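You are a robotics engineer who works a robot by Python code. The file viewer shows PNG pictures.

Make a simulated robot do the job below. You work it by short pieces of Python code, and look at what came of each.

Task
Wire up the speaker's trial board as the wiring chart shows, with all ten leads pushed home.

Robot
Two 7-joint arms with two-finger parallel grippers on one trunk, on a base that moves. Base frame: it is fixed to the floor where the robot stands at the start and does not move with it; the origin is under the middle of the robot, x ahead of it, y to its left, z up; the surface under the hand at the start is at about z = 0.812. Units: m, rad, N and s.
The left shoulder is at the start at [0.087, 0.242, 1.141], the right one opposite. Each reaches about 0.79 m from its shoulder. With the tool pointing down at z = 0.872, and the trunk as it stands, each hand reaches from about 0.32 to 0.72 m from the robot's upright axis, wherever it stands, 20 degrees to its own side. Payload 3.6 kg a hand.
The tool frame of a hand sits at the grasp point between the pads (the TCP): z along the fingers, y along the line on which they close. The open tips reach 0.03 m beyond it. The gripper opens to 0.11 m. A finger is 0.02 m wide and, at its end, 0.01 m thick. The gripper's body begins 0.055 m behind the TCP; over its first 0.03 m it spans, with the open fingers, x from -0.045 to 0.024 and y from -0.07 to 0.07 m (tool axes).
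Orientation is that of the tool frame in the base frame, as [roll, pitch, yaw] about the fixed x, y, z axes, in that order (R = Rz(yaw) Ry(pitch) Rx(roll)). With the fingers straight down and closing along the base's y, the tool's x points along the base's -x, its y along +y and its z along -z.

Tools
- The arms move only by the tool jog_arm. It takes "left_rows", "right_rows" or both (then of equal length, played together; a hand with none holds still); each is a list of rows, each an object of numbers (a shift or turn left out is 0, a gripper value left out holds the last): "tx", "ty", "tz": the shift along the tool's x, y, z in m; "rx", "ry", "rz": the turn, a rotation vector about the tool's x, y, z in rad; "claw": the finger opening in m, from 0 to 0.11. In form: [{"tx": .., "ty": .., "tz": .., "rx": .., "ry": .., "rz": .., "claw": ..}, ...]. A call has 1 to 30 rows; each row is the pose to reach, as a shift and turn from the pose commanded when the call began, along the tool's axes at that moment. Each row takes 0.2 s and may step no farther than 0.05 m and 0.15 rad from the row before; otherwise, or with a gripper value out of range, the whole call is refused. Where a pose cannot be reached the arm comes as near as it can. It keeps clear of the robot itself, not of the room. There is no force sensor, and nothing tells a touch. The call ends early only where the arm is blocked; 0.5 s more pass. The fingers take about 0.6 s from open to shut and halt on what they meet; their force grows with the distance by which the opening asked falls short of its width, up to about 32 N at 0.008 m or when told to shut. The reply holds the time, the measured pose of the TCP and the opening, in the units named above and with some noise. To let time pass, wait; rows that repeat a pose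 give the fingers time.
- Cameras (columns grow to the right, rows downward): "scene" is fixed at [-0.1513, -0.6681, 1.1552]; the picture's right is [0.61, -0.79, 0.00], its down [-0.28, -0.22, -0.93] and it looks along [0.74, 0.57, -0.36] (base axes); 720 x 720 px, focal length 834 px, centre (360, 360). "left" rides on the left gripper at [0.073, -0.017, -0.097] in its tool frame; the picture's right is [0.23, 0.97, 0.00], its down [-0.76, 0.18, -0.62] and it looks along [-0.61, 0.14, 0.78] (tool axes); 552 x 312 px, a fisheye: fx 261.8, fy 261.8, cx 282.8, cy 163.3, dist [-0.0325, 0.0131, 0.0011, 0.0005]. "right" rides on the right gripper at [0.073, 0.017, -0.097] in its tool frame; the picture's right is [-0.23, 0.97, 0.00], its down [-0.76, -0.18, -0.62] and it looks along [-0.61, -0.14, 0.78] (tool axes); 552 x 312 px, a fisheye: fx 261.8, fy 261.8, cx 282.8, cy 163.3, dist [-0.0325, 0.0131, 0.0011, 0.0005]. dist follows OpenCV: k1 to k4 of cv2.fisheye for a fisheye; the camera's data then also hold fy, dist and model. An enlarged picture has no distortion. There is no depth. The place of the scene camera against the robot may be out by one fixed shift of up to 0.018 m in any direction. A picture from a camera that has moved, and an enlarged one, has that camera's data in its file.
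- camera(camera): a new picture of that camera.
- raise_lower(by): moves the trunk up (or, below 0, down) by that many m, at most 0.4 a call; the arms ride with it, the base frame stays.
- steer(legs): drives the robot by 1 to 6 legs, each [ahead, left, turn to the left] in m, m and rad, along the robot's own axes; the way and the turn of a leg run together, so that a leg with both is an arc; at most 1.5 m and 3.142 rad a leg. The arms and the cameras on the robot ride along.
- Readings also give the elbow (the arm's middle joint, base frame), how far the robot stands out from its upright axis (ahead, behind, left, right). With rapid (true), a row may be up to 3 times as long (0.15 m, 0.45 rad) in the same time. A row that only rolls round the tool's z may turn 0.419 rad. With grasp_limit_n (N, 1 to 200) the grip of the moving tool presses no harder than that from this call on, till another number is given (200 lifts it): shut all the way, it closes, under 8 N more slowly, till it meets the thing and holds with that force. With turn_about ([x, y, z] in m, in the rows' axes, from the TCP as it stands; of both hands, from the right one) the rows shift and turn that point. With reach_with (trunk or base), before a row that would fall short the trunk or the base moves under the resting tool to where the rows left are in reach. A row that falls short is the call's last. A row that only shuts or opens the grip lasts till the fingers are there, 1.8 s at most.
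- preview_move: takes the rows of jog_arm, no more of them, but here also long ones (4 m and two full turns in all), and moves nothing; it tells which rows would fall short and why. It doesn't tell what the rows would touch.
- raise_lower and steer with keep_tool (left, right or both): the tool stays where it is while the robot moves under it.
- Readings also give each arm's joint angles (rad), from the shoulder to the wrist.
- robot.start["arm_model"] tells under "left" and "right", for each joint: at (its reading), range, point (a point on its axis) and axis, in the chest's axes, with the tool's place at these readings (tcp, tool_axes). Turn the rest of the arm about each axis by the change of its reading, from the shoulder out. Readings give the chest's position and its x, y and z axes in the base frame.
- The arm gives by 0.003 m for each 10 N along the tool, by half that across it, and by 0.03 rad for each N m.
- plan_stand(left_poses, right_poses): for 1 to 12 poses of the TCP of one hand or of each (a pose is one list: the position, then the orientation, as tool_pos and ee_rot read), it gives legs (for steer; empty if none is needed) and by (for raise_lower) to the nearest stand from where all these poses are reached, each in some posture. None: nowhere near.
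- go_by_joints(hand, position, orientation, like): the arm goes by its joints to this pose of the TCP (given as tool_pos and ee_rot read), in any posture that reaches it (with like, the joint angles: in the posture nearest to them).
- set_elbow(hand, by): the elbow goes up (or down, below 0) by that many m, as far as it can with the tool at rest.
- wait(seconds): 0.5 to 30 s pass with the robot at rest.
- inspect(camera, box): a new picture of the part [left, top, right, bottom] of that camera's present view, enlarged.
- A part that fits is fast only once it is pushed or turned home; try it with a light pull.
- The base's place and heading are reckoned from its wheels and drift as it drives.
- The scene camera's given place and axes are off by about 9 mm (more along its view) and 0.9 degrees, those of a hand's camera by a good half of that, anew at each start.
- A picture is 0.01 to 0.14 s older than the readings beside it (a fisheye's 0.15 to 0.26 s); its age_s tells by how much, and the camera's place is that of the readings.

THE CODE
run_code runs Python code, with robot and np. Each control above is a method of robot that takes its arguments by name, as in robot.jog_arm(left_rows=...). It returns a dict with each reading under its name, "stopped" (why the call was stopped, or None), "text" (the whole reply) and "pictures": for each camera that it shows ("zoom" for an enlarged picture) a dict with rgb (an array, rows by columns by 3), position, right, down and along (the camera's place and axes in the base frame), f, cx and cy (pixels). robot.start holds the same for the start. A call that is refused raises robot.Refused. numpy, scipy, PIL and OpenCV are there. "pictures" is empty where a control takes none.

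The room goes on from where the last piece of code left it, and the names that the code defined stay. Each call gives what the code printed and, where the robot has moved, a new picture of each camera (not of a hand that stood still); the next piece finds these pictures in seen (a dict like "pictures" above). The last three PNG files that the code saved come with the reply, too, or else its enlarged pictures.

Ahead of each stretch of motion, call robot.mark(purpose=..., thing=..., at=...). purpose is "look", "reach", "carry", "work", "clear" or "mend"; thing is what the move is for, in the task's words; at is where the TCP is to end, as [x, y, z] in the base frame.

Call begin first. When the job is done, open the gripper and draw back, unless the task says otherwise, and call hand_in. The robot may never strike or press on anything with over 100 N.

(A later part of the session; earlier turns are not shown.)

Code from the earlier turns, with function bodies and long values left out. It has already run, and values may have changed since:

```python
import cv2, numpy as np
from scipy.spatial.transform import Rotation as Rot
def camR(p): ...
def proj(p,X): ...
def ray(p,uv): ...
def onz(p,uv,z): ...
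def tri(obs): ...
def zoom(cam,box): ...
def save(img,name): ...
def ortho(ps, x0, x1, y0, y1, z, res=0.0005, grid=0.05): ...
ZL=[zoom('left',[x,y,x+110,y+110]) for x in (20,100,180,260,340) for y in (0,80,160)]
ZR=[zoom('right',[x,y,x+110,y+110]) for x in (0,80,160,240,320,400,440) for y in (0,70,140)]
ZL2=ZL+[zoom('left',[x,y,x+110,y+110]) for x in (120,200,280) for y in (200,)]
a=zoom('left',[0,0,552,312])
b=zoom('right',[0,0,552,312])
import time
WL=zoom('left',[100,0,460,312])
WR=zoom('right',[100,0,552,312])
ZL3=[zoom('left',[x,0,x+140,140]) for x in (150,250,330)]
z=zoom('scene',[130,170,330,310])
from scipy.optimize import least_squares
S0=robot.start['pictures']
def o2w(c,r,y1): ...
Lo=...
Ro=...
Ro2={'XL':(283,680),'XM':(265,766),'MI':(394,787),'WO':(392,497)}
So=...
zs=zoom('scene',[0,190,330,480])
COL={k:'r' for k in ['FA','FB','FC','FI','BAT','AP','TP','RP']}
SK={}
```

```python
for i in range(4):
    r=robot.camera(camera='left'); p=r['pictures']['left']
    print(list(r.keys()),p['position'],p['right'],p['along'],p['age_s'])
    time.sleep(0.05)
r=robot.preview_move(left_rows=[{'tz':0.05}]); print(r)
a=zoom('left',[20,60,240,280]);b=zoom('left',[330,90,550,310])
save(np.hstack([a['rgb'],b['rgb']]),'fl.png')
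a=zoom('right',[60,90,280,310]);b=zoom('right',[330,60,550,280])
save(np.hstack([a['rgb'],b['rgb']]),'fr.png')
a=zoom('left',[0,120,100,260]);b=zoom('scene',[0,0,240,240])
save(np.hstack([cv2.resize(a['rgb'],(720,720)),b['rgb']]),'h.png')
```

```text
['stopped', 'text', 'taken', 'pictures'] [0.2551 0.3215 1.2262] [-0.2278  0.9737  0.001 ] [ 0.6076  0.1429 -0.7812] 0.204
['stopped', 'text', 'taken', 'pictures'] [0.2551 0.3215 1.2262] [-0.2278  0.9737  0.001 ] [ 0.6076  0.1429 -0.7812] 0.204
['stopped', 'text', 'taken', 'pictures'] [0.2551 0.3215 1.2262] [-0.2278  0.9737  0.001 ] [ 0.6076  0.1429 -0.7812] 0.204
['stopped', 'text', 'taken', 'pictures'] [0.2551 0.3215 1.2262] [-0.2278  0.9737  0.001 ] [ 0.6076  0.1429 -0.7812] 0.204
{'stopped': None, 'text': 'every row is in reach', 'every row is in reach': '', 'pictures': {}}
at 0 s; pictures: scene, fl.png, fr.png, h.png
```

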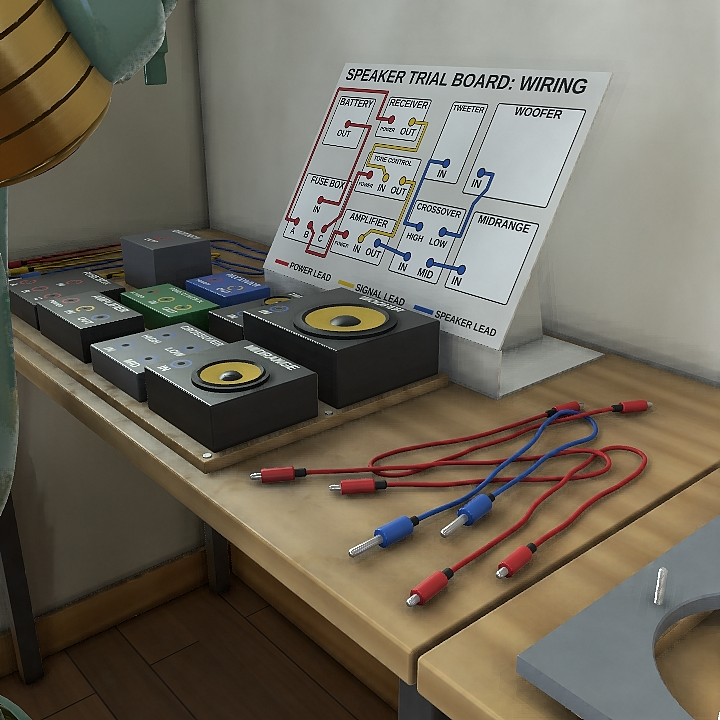

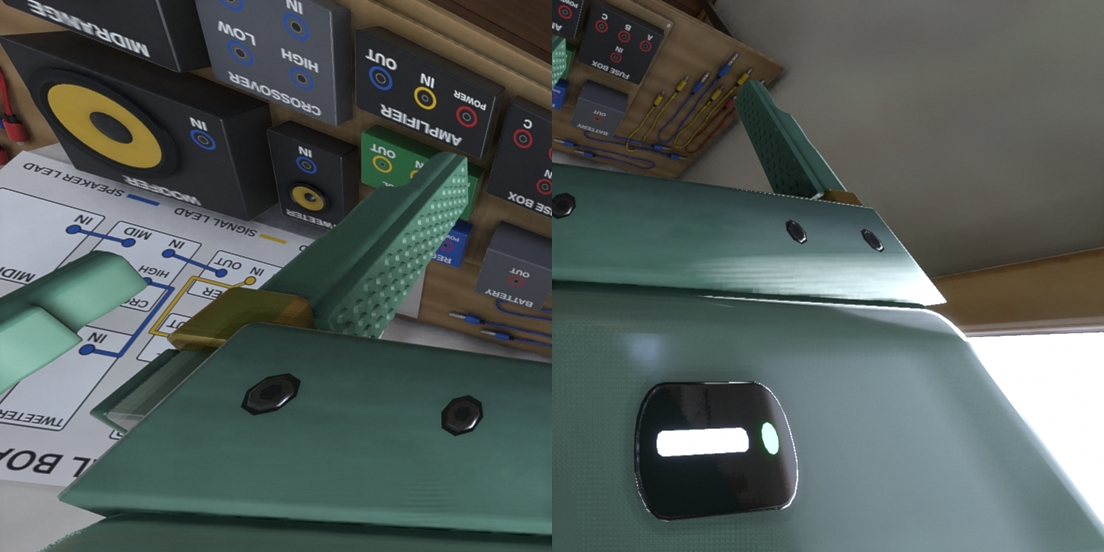

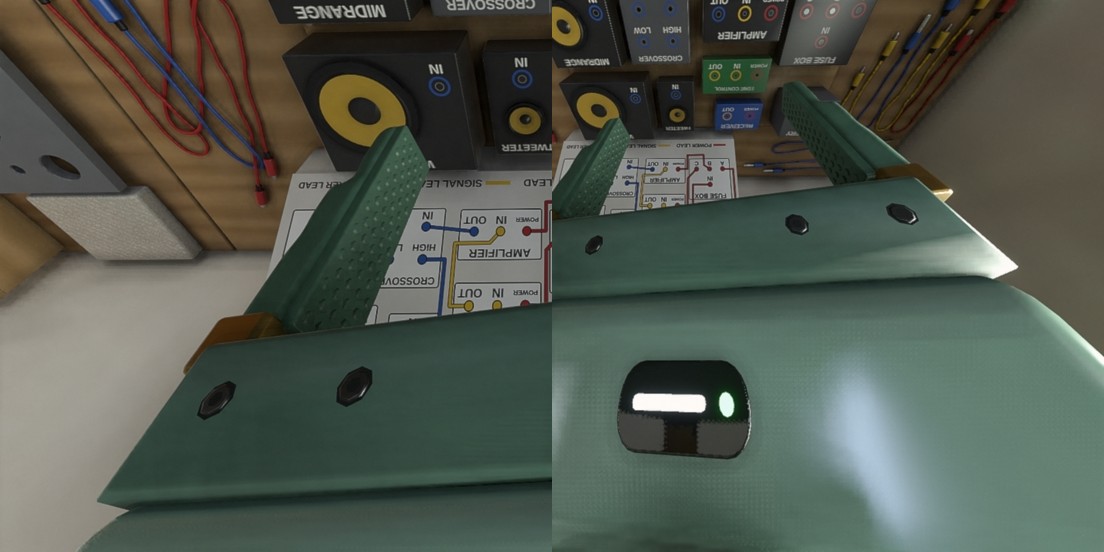

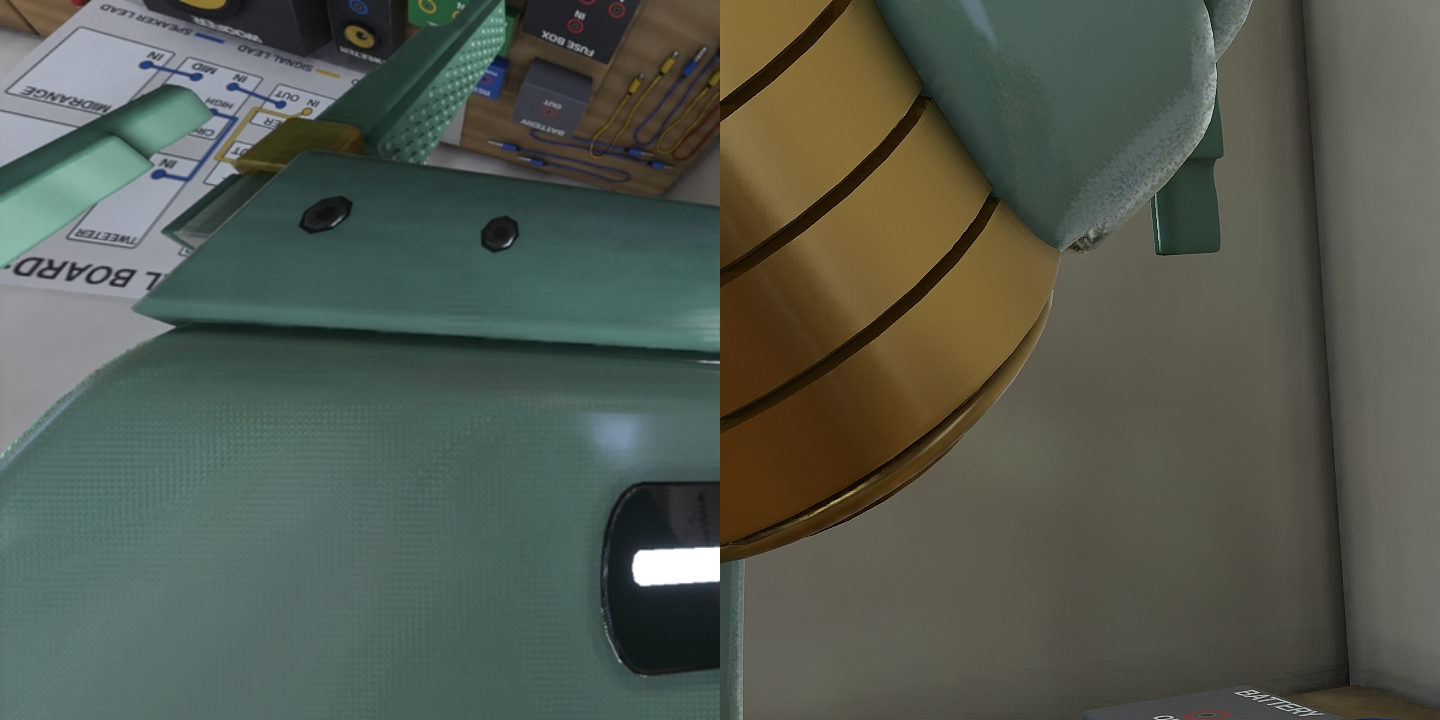

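```python
def Rm(rpy): return Rot.from_euler('xyz',rpy).as_matrix()
rs=[]
for i in range(8):
    r=robot.wait(seconds=0.5); p=robot.camera(camera='left')['pictures']['left'];q=robot.camera(camera='right')['pictures']['right']
    rs.append((r,p,q))
    R=Rm(r['left_ee_rot']); R2=Rm(r['right_ee_rot'])
    print(r['t'],r['left_tool_pos'],r['left_ee_rot'],p['position'],p['along'],R.T@(p['position']-r['left_tool_pos']),R2.T@(q['position']-r['right_tool_pos']),r['left_joint angles'],r['robot x, y, heading'],r['chest position'])
print(r['text'])
```

```text
0.5 [0.327, 0.3374, 1.1303] [-3.14, 0.002, -3.139] [0.2552 0.3215 1.2262] [ 0.6075  0.143  -0.7813] [ 0.0716 -0.0159 -0.096 ] [ 0.0714  0.0165 -0.0979] [0.396, 2.297, 0.115, 2.238, 2.848, -1.669, 1.066] [0.003, 0.0018, 0.001] [0.0681, -0.0002, 1.144]
1.0 [0.3269, 0.3374, 1.1303] [-3.14, 0.002, -3.139] [0.2551 0.3215 1.2262] [ 0.6076  0.143  -0.7813] [ 0.0716 -0.0159 -0.096 ] [ 0.0717  0.0165 -0.0978] [0.396, 2.297, 0.115, 2.238, 2.848, -1.669, 1.066] [0.003, 0.0018, 0.001] [0.0681, -0.0002, 1.144]
1.5 [0.3269, 0.3374, 1.1303] [-3.14, 0.002, -3.139] [0.2551 0.3215 1.2262] [ 0.6076  0.1429 -0.7813] [ 0.0716 -0.0159 -0.096 ] [ 0.0717  0.0164 -0.0978] [0.396, 2.297, 0.115, 2.238, 2.848, -1.669, 1.066] [0.003, 0.0018, 0.001] [0.0681, -0.0002, 1.144]
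2.0 [0.3269, 0.3374, 1.1303] [-3.14, 0.002, -3.139] [0.2551 0.3215 1.2262] [ 0.6076  0.1429 -0.7813] [ 0.0716 -0.0159 -0.096 ] [ 0.0717  0.0164 -0.0978] [0.396, 2.297, 0.115, 2.238, 2.848, -1.669, 1.066] [0.003, 0.0018, 0.001] [0.0681, -0.0002, 1.144]
2.5 [0.3269, 0.3374, 1.1303] [-3.14, 0.002, -3.139] [0.2551 0.3215 1.2262] [ 0.6076  0.143  -0.7813] [ 0.0716 -0.0159 -0.096 ] [ 0.0717  0.0164 -0.0978] [0.396, 2.297, 0.115, 2.238, 2.848, -1.669, 1.066] [0.003, 0.0018, 0.001] [0.0681, -0.0002, 1.144]
3.1 [0.3269, 0.3374, 1.1303] [-3.14, 0.002, -3.139] [0.2552 0.3215 1.2262] [ 0.6076  0.143  -0.7813] [ 0.0715 -0.0159 -0.096 ] [ 0.0717  0.0165 -0.0978] [0.396, 2.297, 0.115, 2.238, 2.848, -1.669, 1.066] [0.003, 0.0018, 0.001] [0.0681, -0.0002, 1.144]
3.6 [0.3269, 0.3374, 1.1303] [-3.14, 0.002, -3.139] [0.2551 0.3215 1.2262] [ 0.6076  0.1429 -0.7813] [ 0.0716 -0.0159 -0.096 ] [ 0.0717  0.0164 -0.0978] [0.396, 2.297, 0.115, 2.238, 2.848, -1.669, 1.066] [0.003, 0.0018, 0.001] [0.0681, -0.0002, 1.144]
4.1 [0.3269, 0.3374, 1.1303] [-3.14, 0.002, -3.139] [0.2551 0.3215 1.2262] [ 0.6076  0.143  -0.7813] [ 0.0716 -0.0159 -0.096 ] [ 0.0717  0.0164 -0.0978] [0.396, 2.297, 0.115, 2.238, 2.848, -1.669, 1.066] [0.003, 0.0018, 0.001] [0.0681, -0.0002, 1.144]
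t: 4.1
left_tool_pos: [0.3269, 0.3374, 1.1303]
left_ee_rot: [-3.14, 0.002, -3.139]
left_grip_width: 0.1099
left_joint angles: [0.396, 2.297, 0.115, 2.238, 2.848, -1.669, 1.066]
left_elbow: [0.0728, 0.4736, 1.3525]
right_tool_pos: [0.4041, 0.0757, 1.1363]
right_ee_rot: [-3.141, -0.003, 3.141]
right_grip_width: 0.1102
right_joint angles: [2.327, -0.01, -1.611, 1.466, -1.63, 1.934, -2.299]
right_elbow: [0.353, -0.2103, 1.3048]
trunk travel left (down, up): [-0.257, 0.506]
robot x, y, heading: [0.003, 0.0018, 0.001]
stands out: [0.464, 0.27, 0.552, 0.296]
chest position: [0.0681, -0.0002, 1.144]
chest axes: [[0.982, 0.0, -0.1888], [0.0, 1.0, -0.0002], [0.1888, 0.0002, 0.982]]
at 4 s; pictures: scene
```

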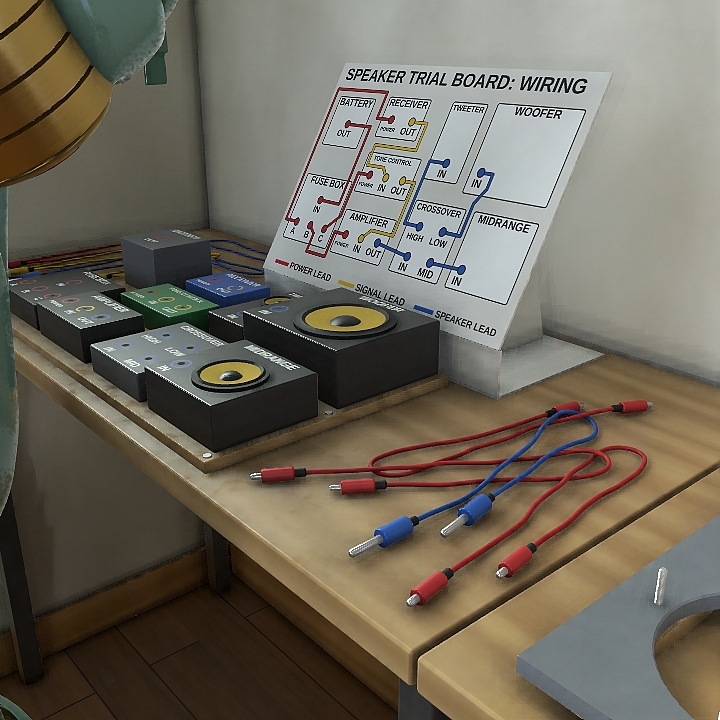

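```python
def colscore(im,c):
    f=im.astype(np.float32); R,G,B=f[...,0],f[...,1],f[...,2]; s=f.sum(-1)/3+25
    if c=='r': return (R-np.maximum(G,B))/s
    if c=='y': return (np.minimum(R,G)-B+0.7*(R-G))/s
    return (B-np.maximum(R,G*0.8))/s
def patch(p,X,half=0.024,res=0.0002,e1=np.array([1.,0,0]),e2=np.array([0,1.,0])):
    n=int(round(half/res)); a=np.arange(-n,n+1)*res
    P=X+(-a[:,None,None])*e1+(-a[None,:,None])*e2
    uv=np.nan_to_num(proj(p,P),nan=-10).astype(np.float32)-0.5
    H,W=p['rgb'].shape[:2]
    ok=(uv[...,0]>0)&(uv[...,0]<W-1)&(uv[...,1]>0)&(uv[...,1]<H-1)
    return cv2.remap(p['rgb'],uv[...,0],uv[...,1],cv2.INTER_LINEAR),ok,n
def ringfit(p,X,c,search=0.012,rads=np.arange(0.0088,0.0105,0.0002),w=0.0011):
    res=0.0002; im,ok,n=patch(p,X,0.016+search,res)
    sc=colscore(im,c); best=None
    m=80; yy,xx=np.mgrid[-m:m+1,-m:m+1]; rr=np.hypot(xx,yy)*res
    for r0 in rads:
        g=lambda r,s:np.exp(-0.5*((rr-r)/s)**4)
        k=g(r0,w); mask=(np.abs(rr-r0)<0.0032).astype(np.float32)
        k=(k-(k*mask).sum()/mask.sum())*mask; k=(k/np.sqrt((k*k).sum())).astype(np.float32)
        num=cv2.matchTemplate(sc,k,cv2.TM_CCORR)
        s1=cv2.matchTemplate(sc,mask,cv2.TM_CCORR); s2=cv2.matchTemplate(sc*sc,mask,cv2.TM_CCORR)
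        ncc=num/np.sqrt(np.maximum(s2-s1*s1/mask.sum(),0)+mask.sum()*0.02**2)
        i,j=np.unravel_index(np.argmax(ncc),ncc.shape)
        if best is None or ncc[i,j]>best[0]: best=(ncc[i,j],i,j,r0,ncc)
    q,i,j,r0,ncc=best; di=dj=0
    if 0<i<ncc.shape[0]-1 and 0<j<ncc.shape[1]-1:
        di=0.5*(ncc[i-1,j]-ncc[i+1,j])/(ncc[i-1,j]-2*ncc[i,j]+ncc[i+1,j]); dj=0.5*(ncc[i,j-1]-ncc[i,j+1])/(ncc[i,j-1]-2*ncc[i,j]+ncc[i,j+1])
    else: q=0
    ci,cj=i+di+m,j+dj+m
    if not ok[max(int(ci)-55,0):int(ci)+55,max(int(cj)-55,0):int(cj)+55].all(): q=0
    Xc=X+np.array([-(ci-n)*res,-(cj-n)*res,0])
    vis=im.copy(); cv2.circle(vis,(int(round(cj)),int(round(ci))),int(r0/res),(255,255,255),1); cv2.drawMarker(vis,(int(round(cj)),int(round(ci))),(0,255,0),0,9,1)
    return Xc,q,r0,vis
def zoomat(cam,base,X,size):
    uv=proj(base,X); H,W=base['rgb'].shape[:2]
    if not(3<uv[0]<W-3 and 3<uv[1]<H-3): return None
    l=int(np.clip(uv[0]-size/2,0,W-size)); t=int(np.clip(uv[1]-size/2,0,H-size))
    return zoom(cam,[l,t,l+size,t+size])
def sheet(ims,cols=8,size=150,labels=None):
    rows=(len(ims)+cols-1)//cols; out=np.zeros((rows*size,cols*size,3),np.uint8)
    for n,im in enumerate(ims):
        t=cv2.resize(im,(size,size),interpolation=cv2.INTER_AREA)
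        if labels: cv2.putText(t,labels[n],(2,12),0,0.42,(255,255,0),1)
        out[n//cols*size:(n//cols+1)*size,n%cols*size:(n%cols+1)*size]=t
    return out
OBS0=[];ims=[];lab=[]
t0=time.time()
for cam in ['left','right','scene']:
    base=robot.camera(camera=cam)['pictures'][cam]
    for k,X in SK.items():
        z=zoomat(cam,base,X,120 if cam=='scene' else 92)
        if z is None: continue
        Xc,q,r0,vis=ringfit(z,X,COL[k],search=0.03 if cam=='scene' else 0.018)
        OBS0.append(dict(cam=cam,k=k,pos=z['position'].copy(),R=camR(z),d=camR(z).T@(Xc-z['position'])/np.linalg.norm(Xc-z['position']),q=q,stand=0))
        ims.append(vis);lab.append('%s %s %.2f %.1f'%(cam[0],k,q,r0*1000))
print(time.time()-t0)
save(sheet(ims,10,130,lab),'rings.png')
```

```text
94.58125972747803
at 4 s; pictures: rings.png
```

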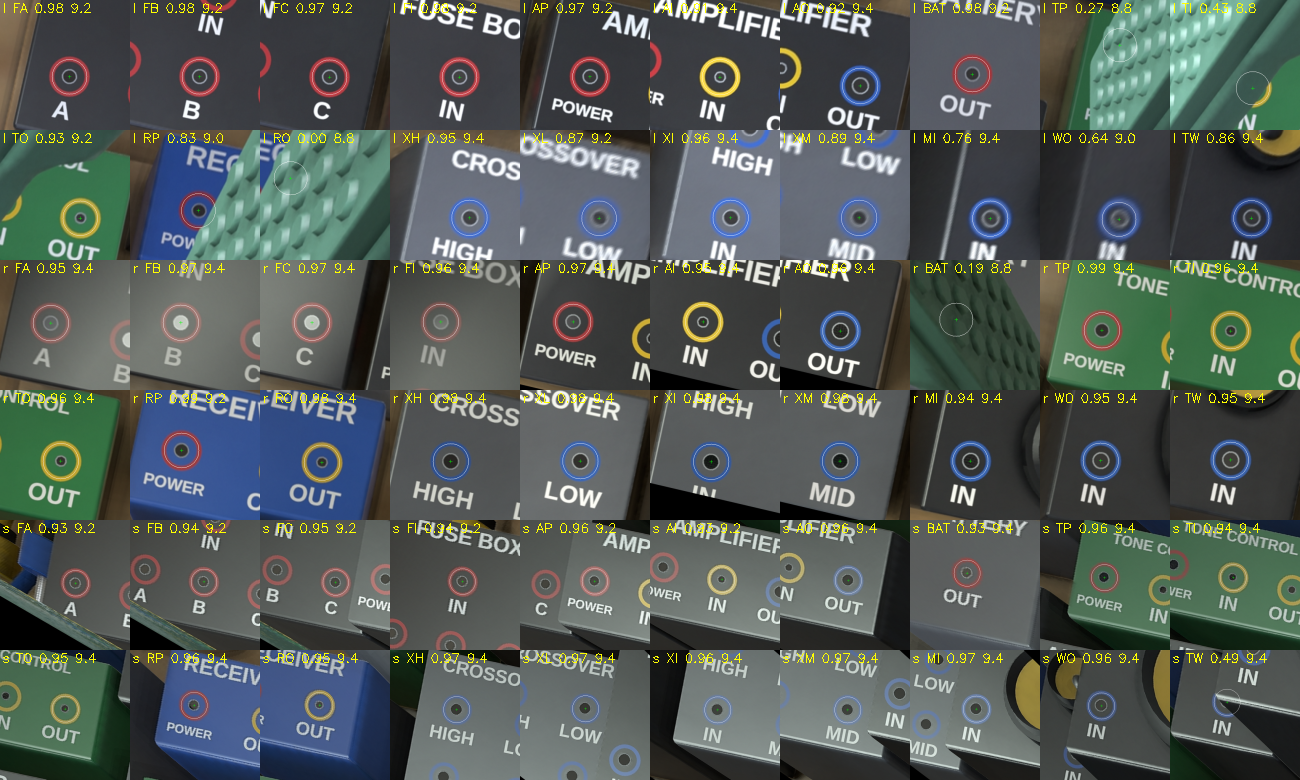

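```python
def mount(side):
    s=-1 if side=='left' else 1; a=s*np.deg2rad(13.15); b=np.deg2rad(38.55)
    Rz=Rot.from_euler('z',a).as_matrix()
    R=Rz@np.stack([[0,1,0],[-np.cos(b),0,-np.sin(b)],[-np.sin(b),0,np.cos(b)]],1)
    return Rz@np.array([0.075,0,-0.097]),R
MT={s:mount(s) for s in('left','right')}
def toolpose(side,p):
    t,Rc=MT[side]; U,_,Vt=np.linalg.svd(camR(p)); R=U@Vt@Rc.T
    return p['position']-R@t,R
def intool(side,p):
    q=dict(p); t,Rc=MT[side]; q['position']=t; q['right'],q['down'],q['along']=Rc.T; return q
ims=[];lab=[]
SCR={}
for side,pts in {'left':[(83,245),(180,275),(424,292),(476,286)],'right':[(111,279),(169,285),(406,263),(493,237)]}.items():
    base=robot.camera(camera=side)['pictures'][side]
    P,R=toolpose(side,base); print(side,P,Rot.from_matrix(R).as_euler('xyz'))
    for i,uv in enumerate(pts):
        l=np.clip(uv[0]-25,0,502);t=np.clip(uv[1]-25,0,262)
        z=intool(side,zoom(side,[l,t,l+50,t+50]))
        d=ray(intool(side,base),uv); X=MT[side][0]+d*(0.024-MT[side][0][0])/d[0]
        im,ok,n=patch(z,X,0.005,0.00004,np.array([0,0,1.]),np.array([0,-1.,0]))
        g=im.astype(float); m=((g[...,1]-g[...,0]<9)&ok).astype(np.uint8)
        m=cv2.morphologyEx(m,cv2.MORPH_OPEN,np.ones((7,7),np.uint8))
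        cs,_=cv2.findContours(m,cv2.RETR_EXTERNAL,cv2.CHAIN_APPROX_NONE); c=max(cs,key=cv2.contourArea); c=cv2.convexHull(c); M=cv2.moments(c)
        cj,ci=M['m10']/M['m00'],M['m01']/M['m00']
        Xc=X+np.array([0,(cj-n)*0.00004,-(ci-n)*0.00004]); SCR[side,i]=Xc; print(side,i,Xc,np.sqrt(M['m00']/np.pi)*0.04)
        im=im.copy();cv2.drawContours(im,[c],0,(255,255,0),1);ims.append(im)
save(sheet(ims,4,200),'scr.png')
ims=[]
for side in('left','right'):
    base=intool(side,robot.camera(camera=side)['pictures'][side])
    for sy in(-1,1):
        X=np.array([0,sy*0.055,0.015]); z=intool(side,zoomat(side,base,X,92))
        im,ok,n=patch(z,X,0.025,0.0001,np.array([0,0,1.]),np.array([1.,0,0])); im=im.copy()
        cv2.rectangle(im,(n-100,n-150),(n+100,2*n),(255,255,0),1); ims.append(im)
save(sheet(ims,2,500),'fing.png')
```

```text
left [0.3282 0.3387 1.1293] [ 3.1403  0.001  -3.1413]
left 0 [ 0.024  -0.0503 -0.0751] 2.713417585147106
left 1 [ 0.024  -0.0262 -0.0753] 2.706322810962238
left 2 [ 0.024   0.0313 -0.0757] 2.652435188348363
left 3 [ 0.024   0.0545 -0.0759] 2.6068245238528256
right [0.4056 0.0751 1.1372] [-3.1415 -0.0013 -3.1416]
right 0 [ 0.024  -0.0454 -0.0727] 2.544788983871155
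right 1 [ 0.024  -0.0229 -0.073 ] 2.5277204519863337
right 2 [ 0.024   0.0314 -0.0735] 2.5228297279487832
right 3 [ 0.024   0.0535 -0.0737] 2.5072371806964027
at 4 s; pictures: scr.png, fing.png
```

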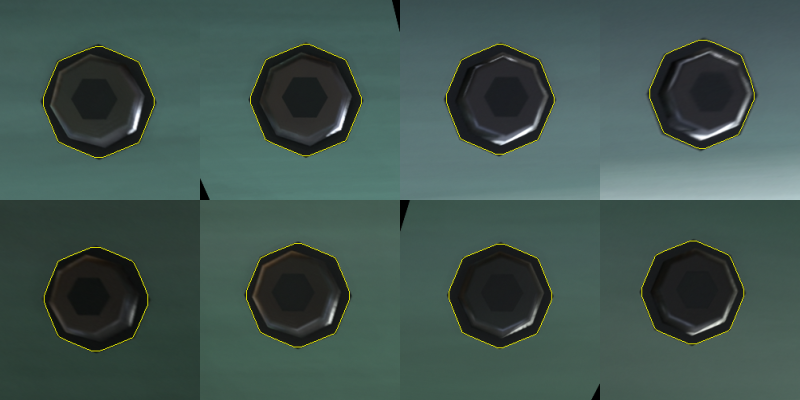

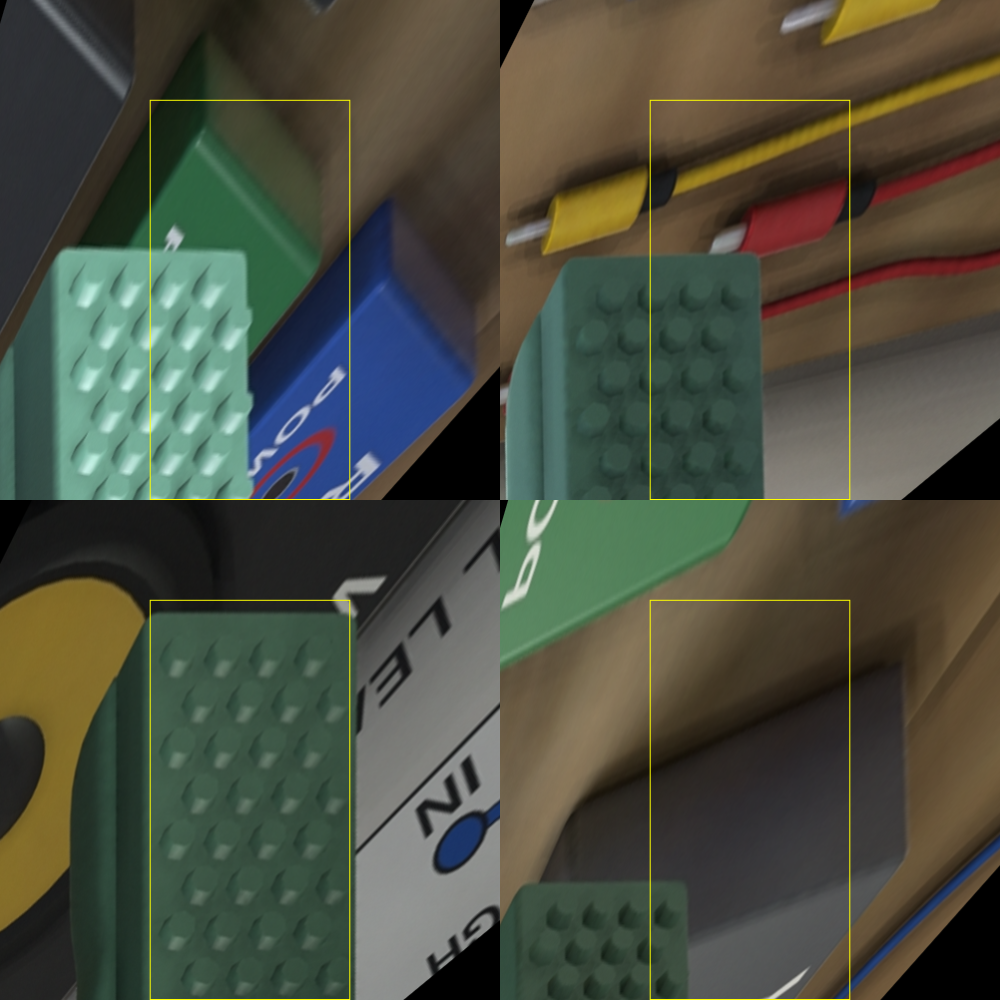

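```python
HOBS=[]
for (side,i),Xc in SCR.items():
    t,Rc=MT[side]; d=Rc.T@(Xc-t); HOBS.append((side,'s',i,d/np.linalg.norm(d),0.001))
for side,sy,cs in [('left',-1,[(56,248),(246,252)]),('left',1,[(65,257),(260,253)]),('right',-1,[(146,113),(353,113)]),('right',1,[(18,383),(187,382)])]:
    t,Rc=MT[side]
    for sx,(c,r_) in zip((1,-1),cs):
        Xc=np.array([-(c-250)*1e-4,sy*0.055,0.015-(r_-250)*1e-4]); d=Rc.T@(Xc-t); HOBS.append((side,'f',(sx,sy),d/np.linalg.norm(d),0.0015))
OBS=[o for o in OBS0 if o['q']>0.85]
KEYS=list(SK); GROUP=[['FA','FB','FC','FI'],['AP','AI','AO'],['TP','TI','TO'],['RP','RO'],['XH','XL','XI','XM']]
CAL={c:np.zeros(6) for c in('left','right','scene')}
STAND={0:np.zeros(3)}
HM=np.array([0.024,-0.074,0.0275,0.051,0.056,0.03,0.01])
def rz(a): c,s=np.cos(a),np.sin(a); return np.array([[c,-s,0],[s,c,0],[0,0,1.]])
def ba(verbose=True):
    global HM
    st=sorted(s for s in STAND if s!=0); cams=['left','right','scene']
    x0=np.concatenate([np.concatenate([CAL[c] for c in cams]),np.concatenate([SK[k] for k in KEYS]),HM]+[STAND[s] for s in st])
    ci=np.array([cams.index(o['cam']) for o in OBS]); ki=np.array([KEYS.index(o['k']) for o in OBS]); si=np.array([0 if (o['stand']==0 or o['cam']=='scene') else 1+st.index(o['stand']) for o in OBS])
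    POS=np.array([o['pos'] for o in OBS]); RR=np.array([o['R'] for o in OBS]); D=np.array([o['d'] for o in OBS]); SG=np.array([o.get('sg',0.0006) for o in OBS])
    def unpack(x): return x[:18].reshape(3,6),x[18:78].reshape(20,3),x[78:85],np.vstack([np.zeros(3),x[85:].reshape(-1,3)])
    def fo(x):
        C,L,hm,S=unpack(x); dR=Rot.from_rotvec(C[:,3:]).as_matrix()
        X=L[ki]; a=S[si,2]; X=np.stack([np.cos(a)*X[:,0]-np.sin(a)*X[:,1]+S[si,0],np.sin(a)*X[:,0]+np.cos(a)*X[:,1]+S[si,1],X[:,2]],1)
        c=np.einsum('nij,ni->nj',RR,X-POS)-C[ci,:3]; c=np.einsum('nij,ni->nj',dR[ci],c); n=np.linalg.norm(c,axis=1,keepdims=True)
        return c/n-D,n
    def f(x):
        C,L,hm,S=unpack(x); dR=Rot.from_rotvec(C[:,3:]).as_matrix()
        r=[(fo(x)[0]/SG[:,None]).ravel()]
        for side,kind,i,d,sg in HOBS:
            j=cams.index(side); t,Rc=MT[side]
            X=np.array([hm[0],[-hm[3],-hm[2],hm[2],hm[3]][i],hm[1]]) if kind=='s' else np.array([i[0]*hm[6],i[1]*hm[4],hm[5]])
            c=dR[j].T@(Rc.T@(X-t)-C[j,:3]); r.append((c/np.linalg.norm(c)-d)/sg)
        r+=[C[:2,:3].ravel()/0.003,C[:2,3:].ravel()/0.006,C[2,:3]/0.012,C[2,3:]/0.01]
        r.append((hm[[0,4,5,6]]-np.array([0.0235,0.056,0.03,0.01]))/np.array([0.001,0.001,0.0007,0.0003]))
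        for g in GROUP:
            z=np.array([L[KEYS.index(k),2] for k in g]); r.append((z-z.mean())/0.00005)
        r.append((S[1:]/np.array([0.1,0.1,0.2])).ravel())
        return np.concatenate(r)
    sol=least_squares(f,x0,loss='soft_l1',f_scale=2.0,x_scale=0.001)
    C,L,hm,S=unpack(sol.x); HM=hm.copy()
    for j,c in enumerate(cams): CAL[c]=C[j].copy()
    for j,k in enumerate(KEYS): SK[k]=L[j].copy()
    for j,s in enumerate(st): STAND[s]=S[j+1].copy()
    e,n=fo(sol.x); e=np.linalg.norm(e,axis=1)*n[:,0]*1000
    for o,ee in zip(OBS,e): o['e']=ee
    if verbose:
        cov=np.linalg.inv(sol.jac.T@sol.jac); sd=np.sqrt(np.diag(cov))
        print('cost',sol.cost,'rms mm',np.sqrt((e**2).mean()),'max',e.max())
        for j,c in enumerate(cams): print(c,CAL[c]*1000,'sd',sd[6*j:6*j+6]*1000)
        print('hand',HM,'sock sd',sd[18:21]*1000,{s:STAND[s] for s in st[-2:]})
    return sol
sol=ba()
for k in KEYS: print(k,SK[k])
```

```text
cost 23.82271828970332 rms mm 0.196306049130612 max 0.553518168001189
left [ -2.1212  -2.7006  10.2252 -12.9834   0.4395 -12.3133] sd [0.1828 0.7108 2.15   3.494  1.0992 0.9467]
right [-4.2186 -1.3944  6.3755 -3.8069 -3.3767 -7.4753] sd [0.1681 0.7444 2.2165 3.7699 1.264  0.967 ]
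scene [ 2.0863  0.4742  2.2774 -4.1859 -4.6896  7.7509] sd [2.4922 3.6207 3.4447 3.9161 2.3451 3.9419]
hand [ 0.024  -0.0685  0.026   0.0475  0.0579  0.0294  0.0102] sock sd [1.789  0.4914 2.7636] {}
FA [0.4234 0.3404 0.8522]
FB [0.4149 0.2995 0.8522]
FC [0.4063 0.2586 0.8522]
FI [0.4596 0.2901 0.8522]
AP [0.3944 0.2003 0.859 ]
AI [0.3858 0.1592 0.859 ]
AO [0.3773 0.1181 0.859 ]
BAT [0.5963 0.2716 0.8874]
TP [0.4963 0.1791 0.8487]
TI [0.4877 0.138  0.8487]
TO [0.479  0.0967 0.8487]
RP [0.5905 0.1615 0.8467]
RO [0.58   0.1105 0.8467]
XH [0.4006 0.0333 0.848 ]
XL [ 0.39   -0.0178  0.848 ]
XI [0.3536 0.0431 0.848 ]
XM [ 0.343 -0.008  0.848]
MI [ 0.3314 -0.0735  0.8619]
WO [ 0.4787 -0.065   0.8778]
TW [0.5001 0.0106 0.8523]
at 4 s; pictures: none, as the robot has not moved
```

```python
def corr(cam,p):
    q=dict(p); U,_,Vt=np.linalg.svd(camR(p)); R=U@Vt; C=CAL[cam]; pos=p['position']+R@C[:3]; R=R@Rot.from_rotvec(C[3:]).as_matrix()
    if cam!='scene':
        s=STAND[p.get('stand',CUR)]; Rz=rz(s[2]); pos=Rz.T@(pos-np.array([s[0],s[1],0])); R=Rz.T@R
    q['position']=pos; q['right'],q['down'],q['along']=R.T; q['cam']=cam; q['raw']=p; return q
CUR=0
def pic(cam):
    p=robot.camera(camera=cam)['pictures'][cam]; p['stand']=CUR; return corr(cam,p)
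def zat(cam,X,size=None,base=None):
    base=base or pic(cam); z=zoomat(cam,base,np.array(X,float),size or (120 if cam=='scene' else 92))
    if z is None: return None
    z['stand']=CUR; return corr(cam,z)
a=zoom('scene',[340,490,430,580]);b=zoom('scene',[430,470,520,560]);c=zoom('scene',[240,430,330,520])
d=zat('right',[0.3,-0.36,0.82],60); e=zat('left',[0.52,0.44,0.82],60); f_=zat('left',[0.48,0.52,0.82],60)
save(sheet([x['rgb'] for x in(a,b,c,d,e,f_)],3,520),'plugs.png')
```

```text
at 4 s; pictures: plugs.png
```

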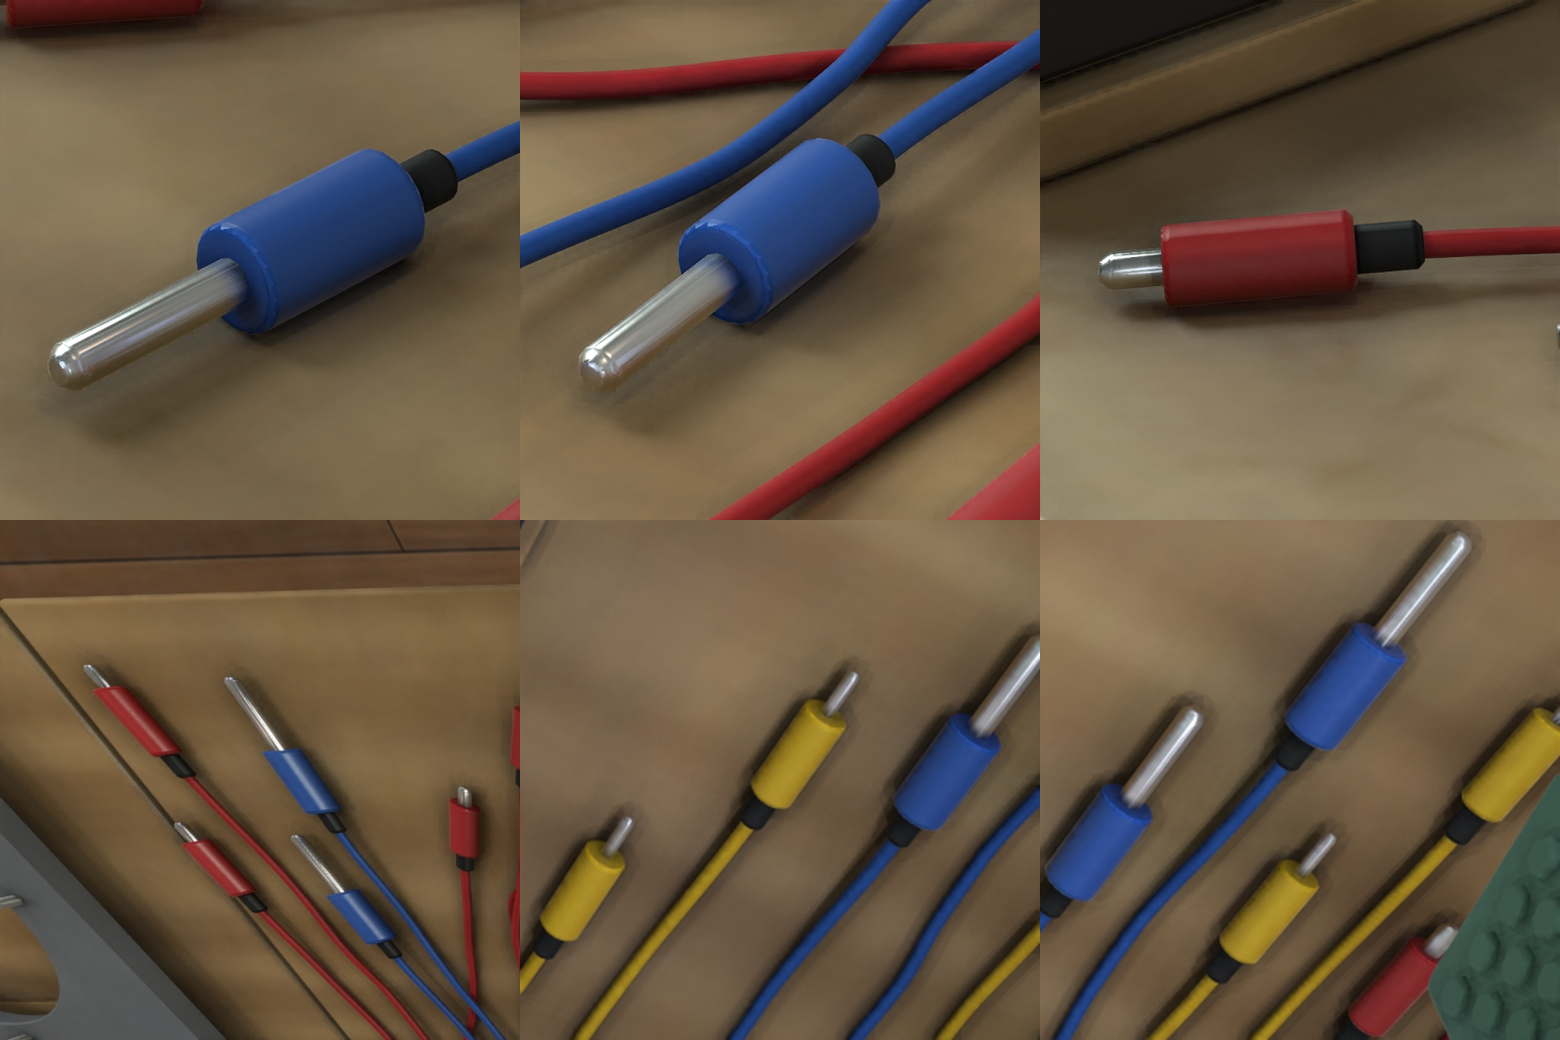

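```python
from scipy.ndimage import map_coordinates, gaussian_filter
PM={'b':dict(r=0.008,L=0.028,pr=0.0032,pl=0.030),'r':dict(r=0.0065,L=0.028,pr=0.00275,pl=0.0095),'y':dict(r=0.0062,L=0.027,pr=0.0016,pl=0.009)}
def unit(v): v=np.asarray(v,float); return v/np.linalg.norm(v)
def perp(a):
    e1=unit(np.cross(a,[0,0,1.]) if abs(a[2])<0.9 else np.cross(a,[1.,0,0])); return e1,np.cross(a,e1)
PH=np.linspace(0,2*np.pi,72,endpoint=False)
def rings(F,a,prof):
    e1,e2=perp(a); C=np.cos(PH)[:,None]*e1+np.sin(PH)[:,None]*e2
    return np.concatenate([F+s*a+r*C for s,r in prof])
def bodypts(F,a,r,L,ch=0.0007): return rings(F,a,[(0,r-ch),(-ch,r),(-L+ch,r),(-L,r-ch)])
def pinpts(F,a,m): return rings(F,a,[(0,m['pr']),(m['pl']-m['pr']*0.7,m['pr']),(m['pl']-m['pr']*0.2,m['pr']*0.7),(m['pl'],m['pr']*0.25)])
def hull(uv): return cv2.convexHull(uv.astype(np.float32))[:,0,:].astype(float)
def pscore(im,c):
    f=gaussian_filter(im.astype(np.float32),(0.8,0.8,0)); R,G,B=f[...,0],f[...,1],f[...,2]; s=f.sum(-1)/3+15
    if c=='r': return (R-1.25*G)/s
    if c=='y': return (np.minimum(R*0.85,G)-1.5*B)/s*0.8
    return (B-np.maximum(R,G*0.95))/s
def edges(p,sc,F,a,r,L,win,n=90):
    H=hull(proj(p,bodypts(F,a,r,L))); cen=H.mean(0); Hc=np.vstack([H,H[:1]]); seg=np.diff(Hc,axis=0); ln=np.linalg.norm(seg,axis=1); cum=np.r_[0,np.cumsum(ln)]
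    s=(np.arange(n)+0.5)*cum[-1]/n; i=np.searchsorted(cum,s)-1; P=Hc[i]+seg[i]*((s-cum[i])/ln[i])[:,None]
    N=np.stack([seg[i,1],-seg[i,0]],1)/ln[i,None]; N*=np.sign(((P-cen)*N).sum(1))[:,None]
    ppm=p['f']/((F-a*L/2-p['position'])@p['along']); w=max(win*ppm,4); t=np.arange(-w-3,w+3.01,0.5)
    Q=P[:,None,:]+t[None,:,None]*N[:,None,:]; v=map_coordinates(sc,[Q[...,1]-0.5,Q[...,0]-0.5],order=1,mode='constant',cval=np.nan)
    g=np.nan_to_num(v[:,:-8]-v[:,8:],nan=0); out=[]
    for k in range(n):
        j=np.argmax(g[k])
        if g[k,j]>0.2 and 0<j<g.shape[1]-1 and v[k,j]>0.3:
            dj=0.5*(g[k,j-1]-g[k,j+1])/(g[k,j-1]-2*g[k,j]+g[k,j+1]-1e-9); out.append((P[k]+(t[j+4]+0.5*dj)*N[k],N[k],i[k]))
    if not out: return np.zeros((0,2)),np.zeros((0,2)),ppm
    return np.array([o[0] for o in out]),np.array([o[1] for o in out]),ppm
def sdist(H,E):
    Hc=np.vstack([H,H[:1]]); seg=np.diff(Hc,axis=0); ln=np.linalg.norm(seg,axis=1)+1e-12
    N=np.stack([seg[:,1],-seg[:,0]],1)/ln[:,None]; N*=np.sign(((H-H.mean(0))*N).sum(1))[:,None]
    return (E@N.T-(H*N).sum(1)).max(1)
def hull64(uv): return uv[cv2.convexHull(uv.astype(np.float32),returnPoints=False)[:,0]]
def fitplug(views,c,F,a,prior=None,size=False,wins=(0.005,0.003,0.0015,0.0008),keep=None,shift=0.0):
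    m=PM[c]; r,L=m['r'],m['L']; F=np.array(F,float); a=unit(a); SC=[pscore(p['rgb'],c) for p in views]; sh=np.zeros((len(views),3))
    def vs(p,d): q=dict(p); q['position']=p['position']+d; return q
    for win in wins:
        ED=[edges(vs(p,sh[i]),sc,F,a,r,L,win) for i,(p,sc) in enumerate(zip(views,SC))]; e1,e2=perp(a)
        if keep is not None:
            for i,p in enumerate(views):
                if len(ED[i][0]): k=keep(vs(p,sh[i]),ED[i][0],F,a); ED[i]=(ED[i][0][k],ED[i][1][k],ED[i][2])
        def un(x): return F+x[:3]*1e-3,unit(a+(x[3]*e1+x[4]*e2)*0.03),r+x[5]*1e-3*size,L+x[6]*1e-3*size,sh+x[7:].reshape(-1,3)*1e-3*(shift>0)
        def f(x):
            F2,a2,r2,L2,s2=un(x); B=bodypts(F2,a2,r2,L2); res=[]
            for i,(p,(E,N,ppm)) in enumerate(zip(views,ED)):
                if len(E):
                    e=sdist(hull64(proj(vs(p,s2[i]),B)),E)/ppm/max(win/6,0.00015); res.append(np.sign(e)*np.sqrt(np.log1p(e*e))*0.5)
            res.append(x*0.01)
            if shift>0: res.append(s2.ravel()/shift)
            if prior: res.append(np.atleast_1d(prior(F2,a2)))
            return np.concatenate(res)
        sol=least_squares(f,np.zeros(7+3*len(views))+1e-2,diff_step=None,max_nfev=25); F,a,r,L,sh=un(sol.x)
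    vis=[];info=[]
    for i,(p,(E,N,ppm)) in enumerate(zip(views,ED)):
        p=vs(p,sh[i]); H=hull64(proj(p,bodypts(F,a,r,L))); e=sdist(H,E)/ppm*1000 if len(E) else np.zeros(1); info.append('%d/%.2f'%(len(E),np.median(np.abs(e))))
        vis.append(drawplug(p,F,a,dict(m,r=r,L=L),E))
    return dict(F=F,a=a,r=r,L=L,vis=vis,info=info,sh=sh)
def drawplug(p,F,a,m,E=(),extra=None,half=0.042):
    cen=F+a*(m['pl']-m['L'])/2; ppm=p['f']/((cen-p['position'])@p['along']); c0=proj(p,cen); k=300/(half*ppm)
    M=np.array([[k,0,300-k*(c0[0]-0.5)],[0,k,300-k*(c0[1]-0.5)]]); im=cv2.warpAffine(p['rgb'],M,(600,600),flags=cv2.INTER_CUBIC)
    T=lambda uv:np.round(((uv-c0)*k+300)*16).astype(np.int32)
    for pts in(bodypts(F,a,m['r'],m['L']),pinpts(F,a,m)): cv2.polylines(im,[T(hull64(proj(p,pts)))],True,(255,255,255),1,cv2.LINE_AA,4)
    for e in E: cv2.circle(im,tuple(int(v) for v in T(e)),24,(0,255,0),-1,cv2.LINE_AA,4)
    if extra is not None:
        for pts in extra: cv2.polylines(im,[T(proj(p,pts))],True,(255,0,255),1,cv2.LINE_AA,4)
    return im
ims=[]
sa,sb,sc_=[corr('scene',x) for x in(a,b,c)]
k=720/520; k2=552/520
for nm,col,sv,(u1,u2),(w1,w2) in [('B1a','b',sa,((237,278),(385,200)),((283,755-520),(322,808-520))),('B1b','b',sb,((725-520,272),(838-520,185)),((343,895-520),(378,938-520))),('R1a','r',sc_,((1168-1040,265),(1350-1040,251)),((463,805-520),(465,853-520)))]:
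    F,res=tri([(sv,np.array(u1)*k),(d,np.array(w1)*k2)]); B,_=tri([(sv,np.array(u2)*k),(d,np.array(w2)*k2)])
    o=fitplug([sv,d],col,F,F-B,size=True,shift=0.002); print(nm,F,res,o['F'],o['a'],o['r'],o['L'],o['info'],o['sh']); ims+=o['vis']
save(sheet(ims,3,500),'fit.png')
```

```text
B1a [ 0.2717 -0.358   0.8111] [0.0013 0.0013] [ 0.2708 -0.3565  0.811 ] [-0.9839  0.1788  0.0033] 0.007403811978320037 0.028002781616582158 ['59/0.03', '90/0.05'] [[ 0.     -0.0001  0.0014]
 [-0.      0.0001 -0.0014]]
B1b [ 0.334  -0.392   0.8109] [0.0013 0.0013] [ 0.3336 -0.3904  0.8109] [-0.9985  0.0488 -0.0229] 0.007457102684275976 0.02796381787552119 ['62/0.03', '90/0.06'] [[-0.0002 -0.      0.0019]
 [ 0.0002  0.     -0.0019]]
R1a [ 0.2932 -0.2478  0.8305] [0.0261 0.0261] [ 0.2962 -0.2494  0.8317] [-0.8027  0.3523 -0.4812] 0.005281700652316801 0.03135186110642415 ['0/0.00', '23/0.02'] [[ 0.  0.  0.]
 [-0. -0. -0.]]
at 4 s; pictures: fit.png
```

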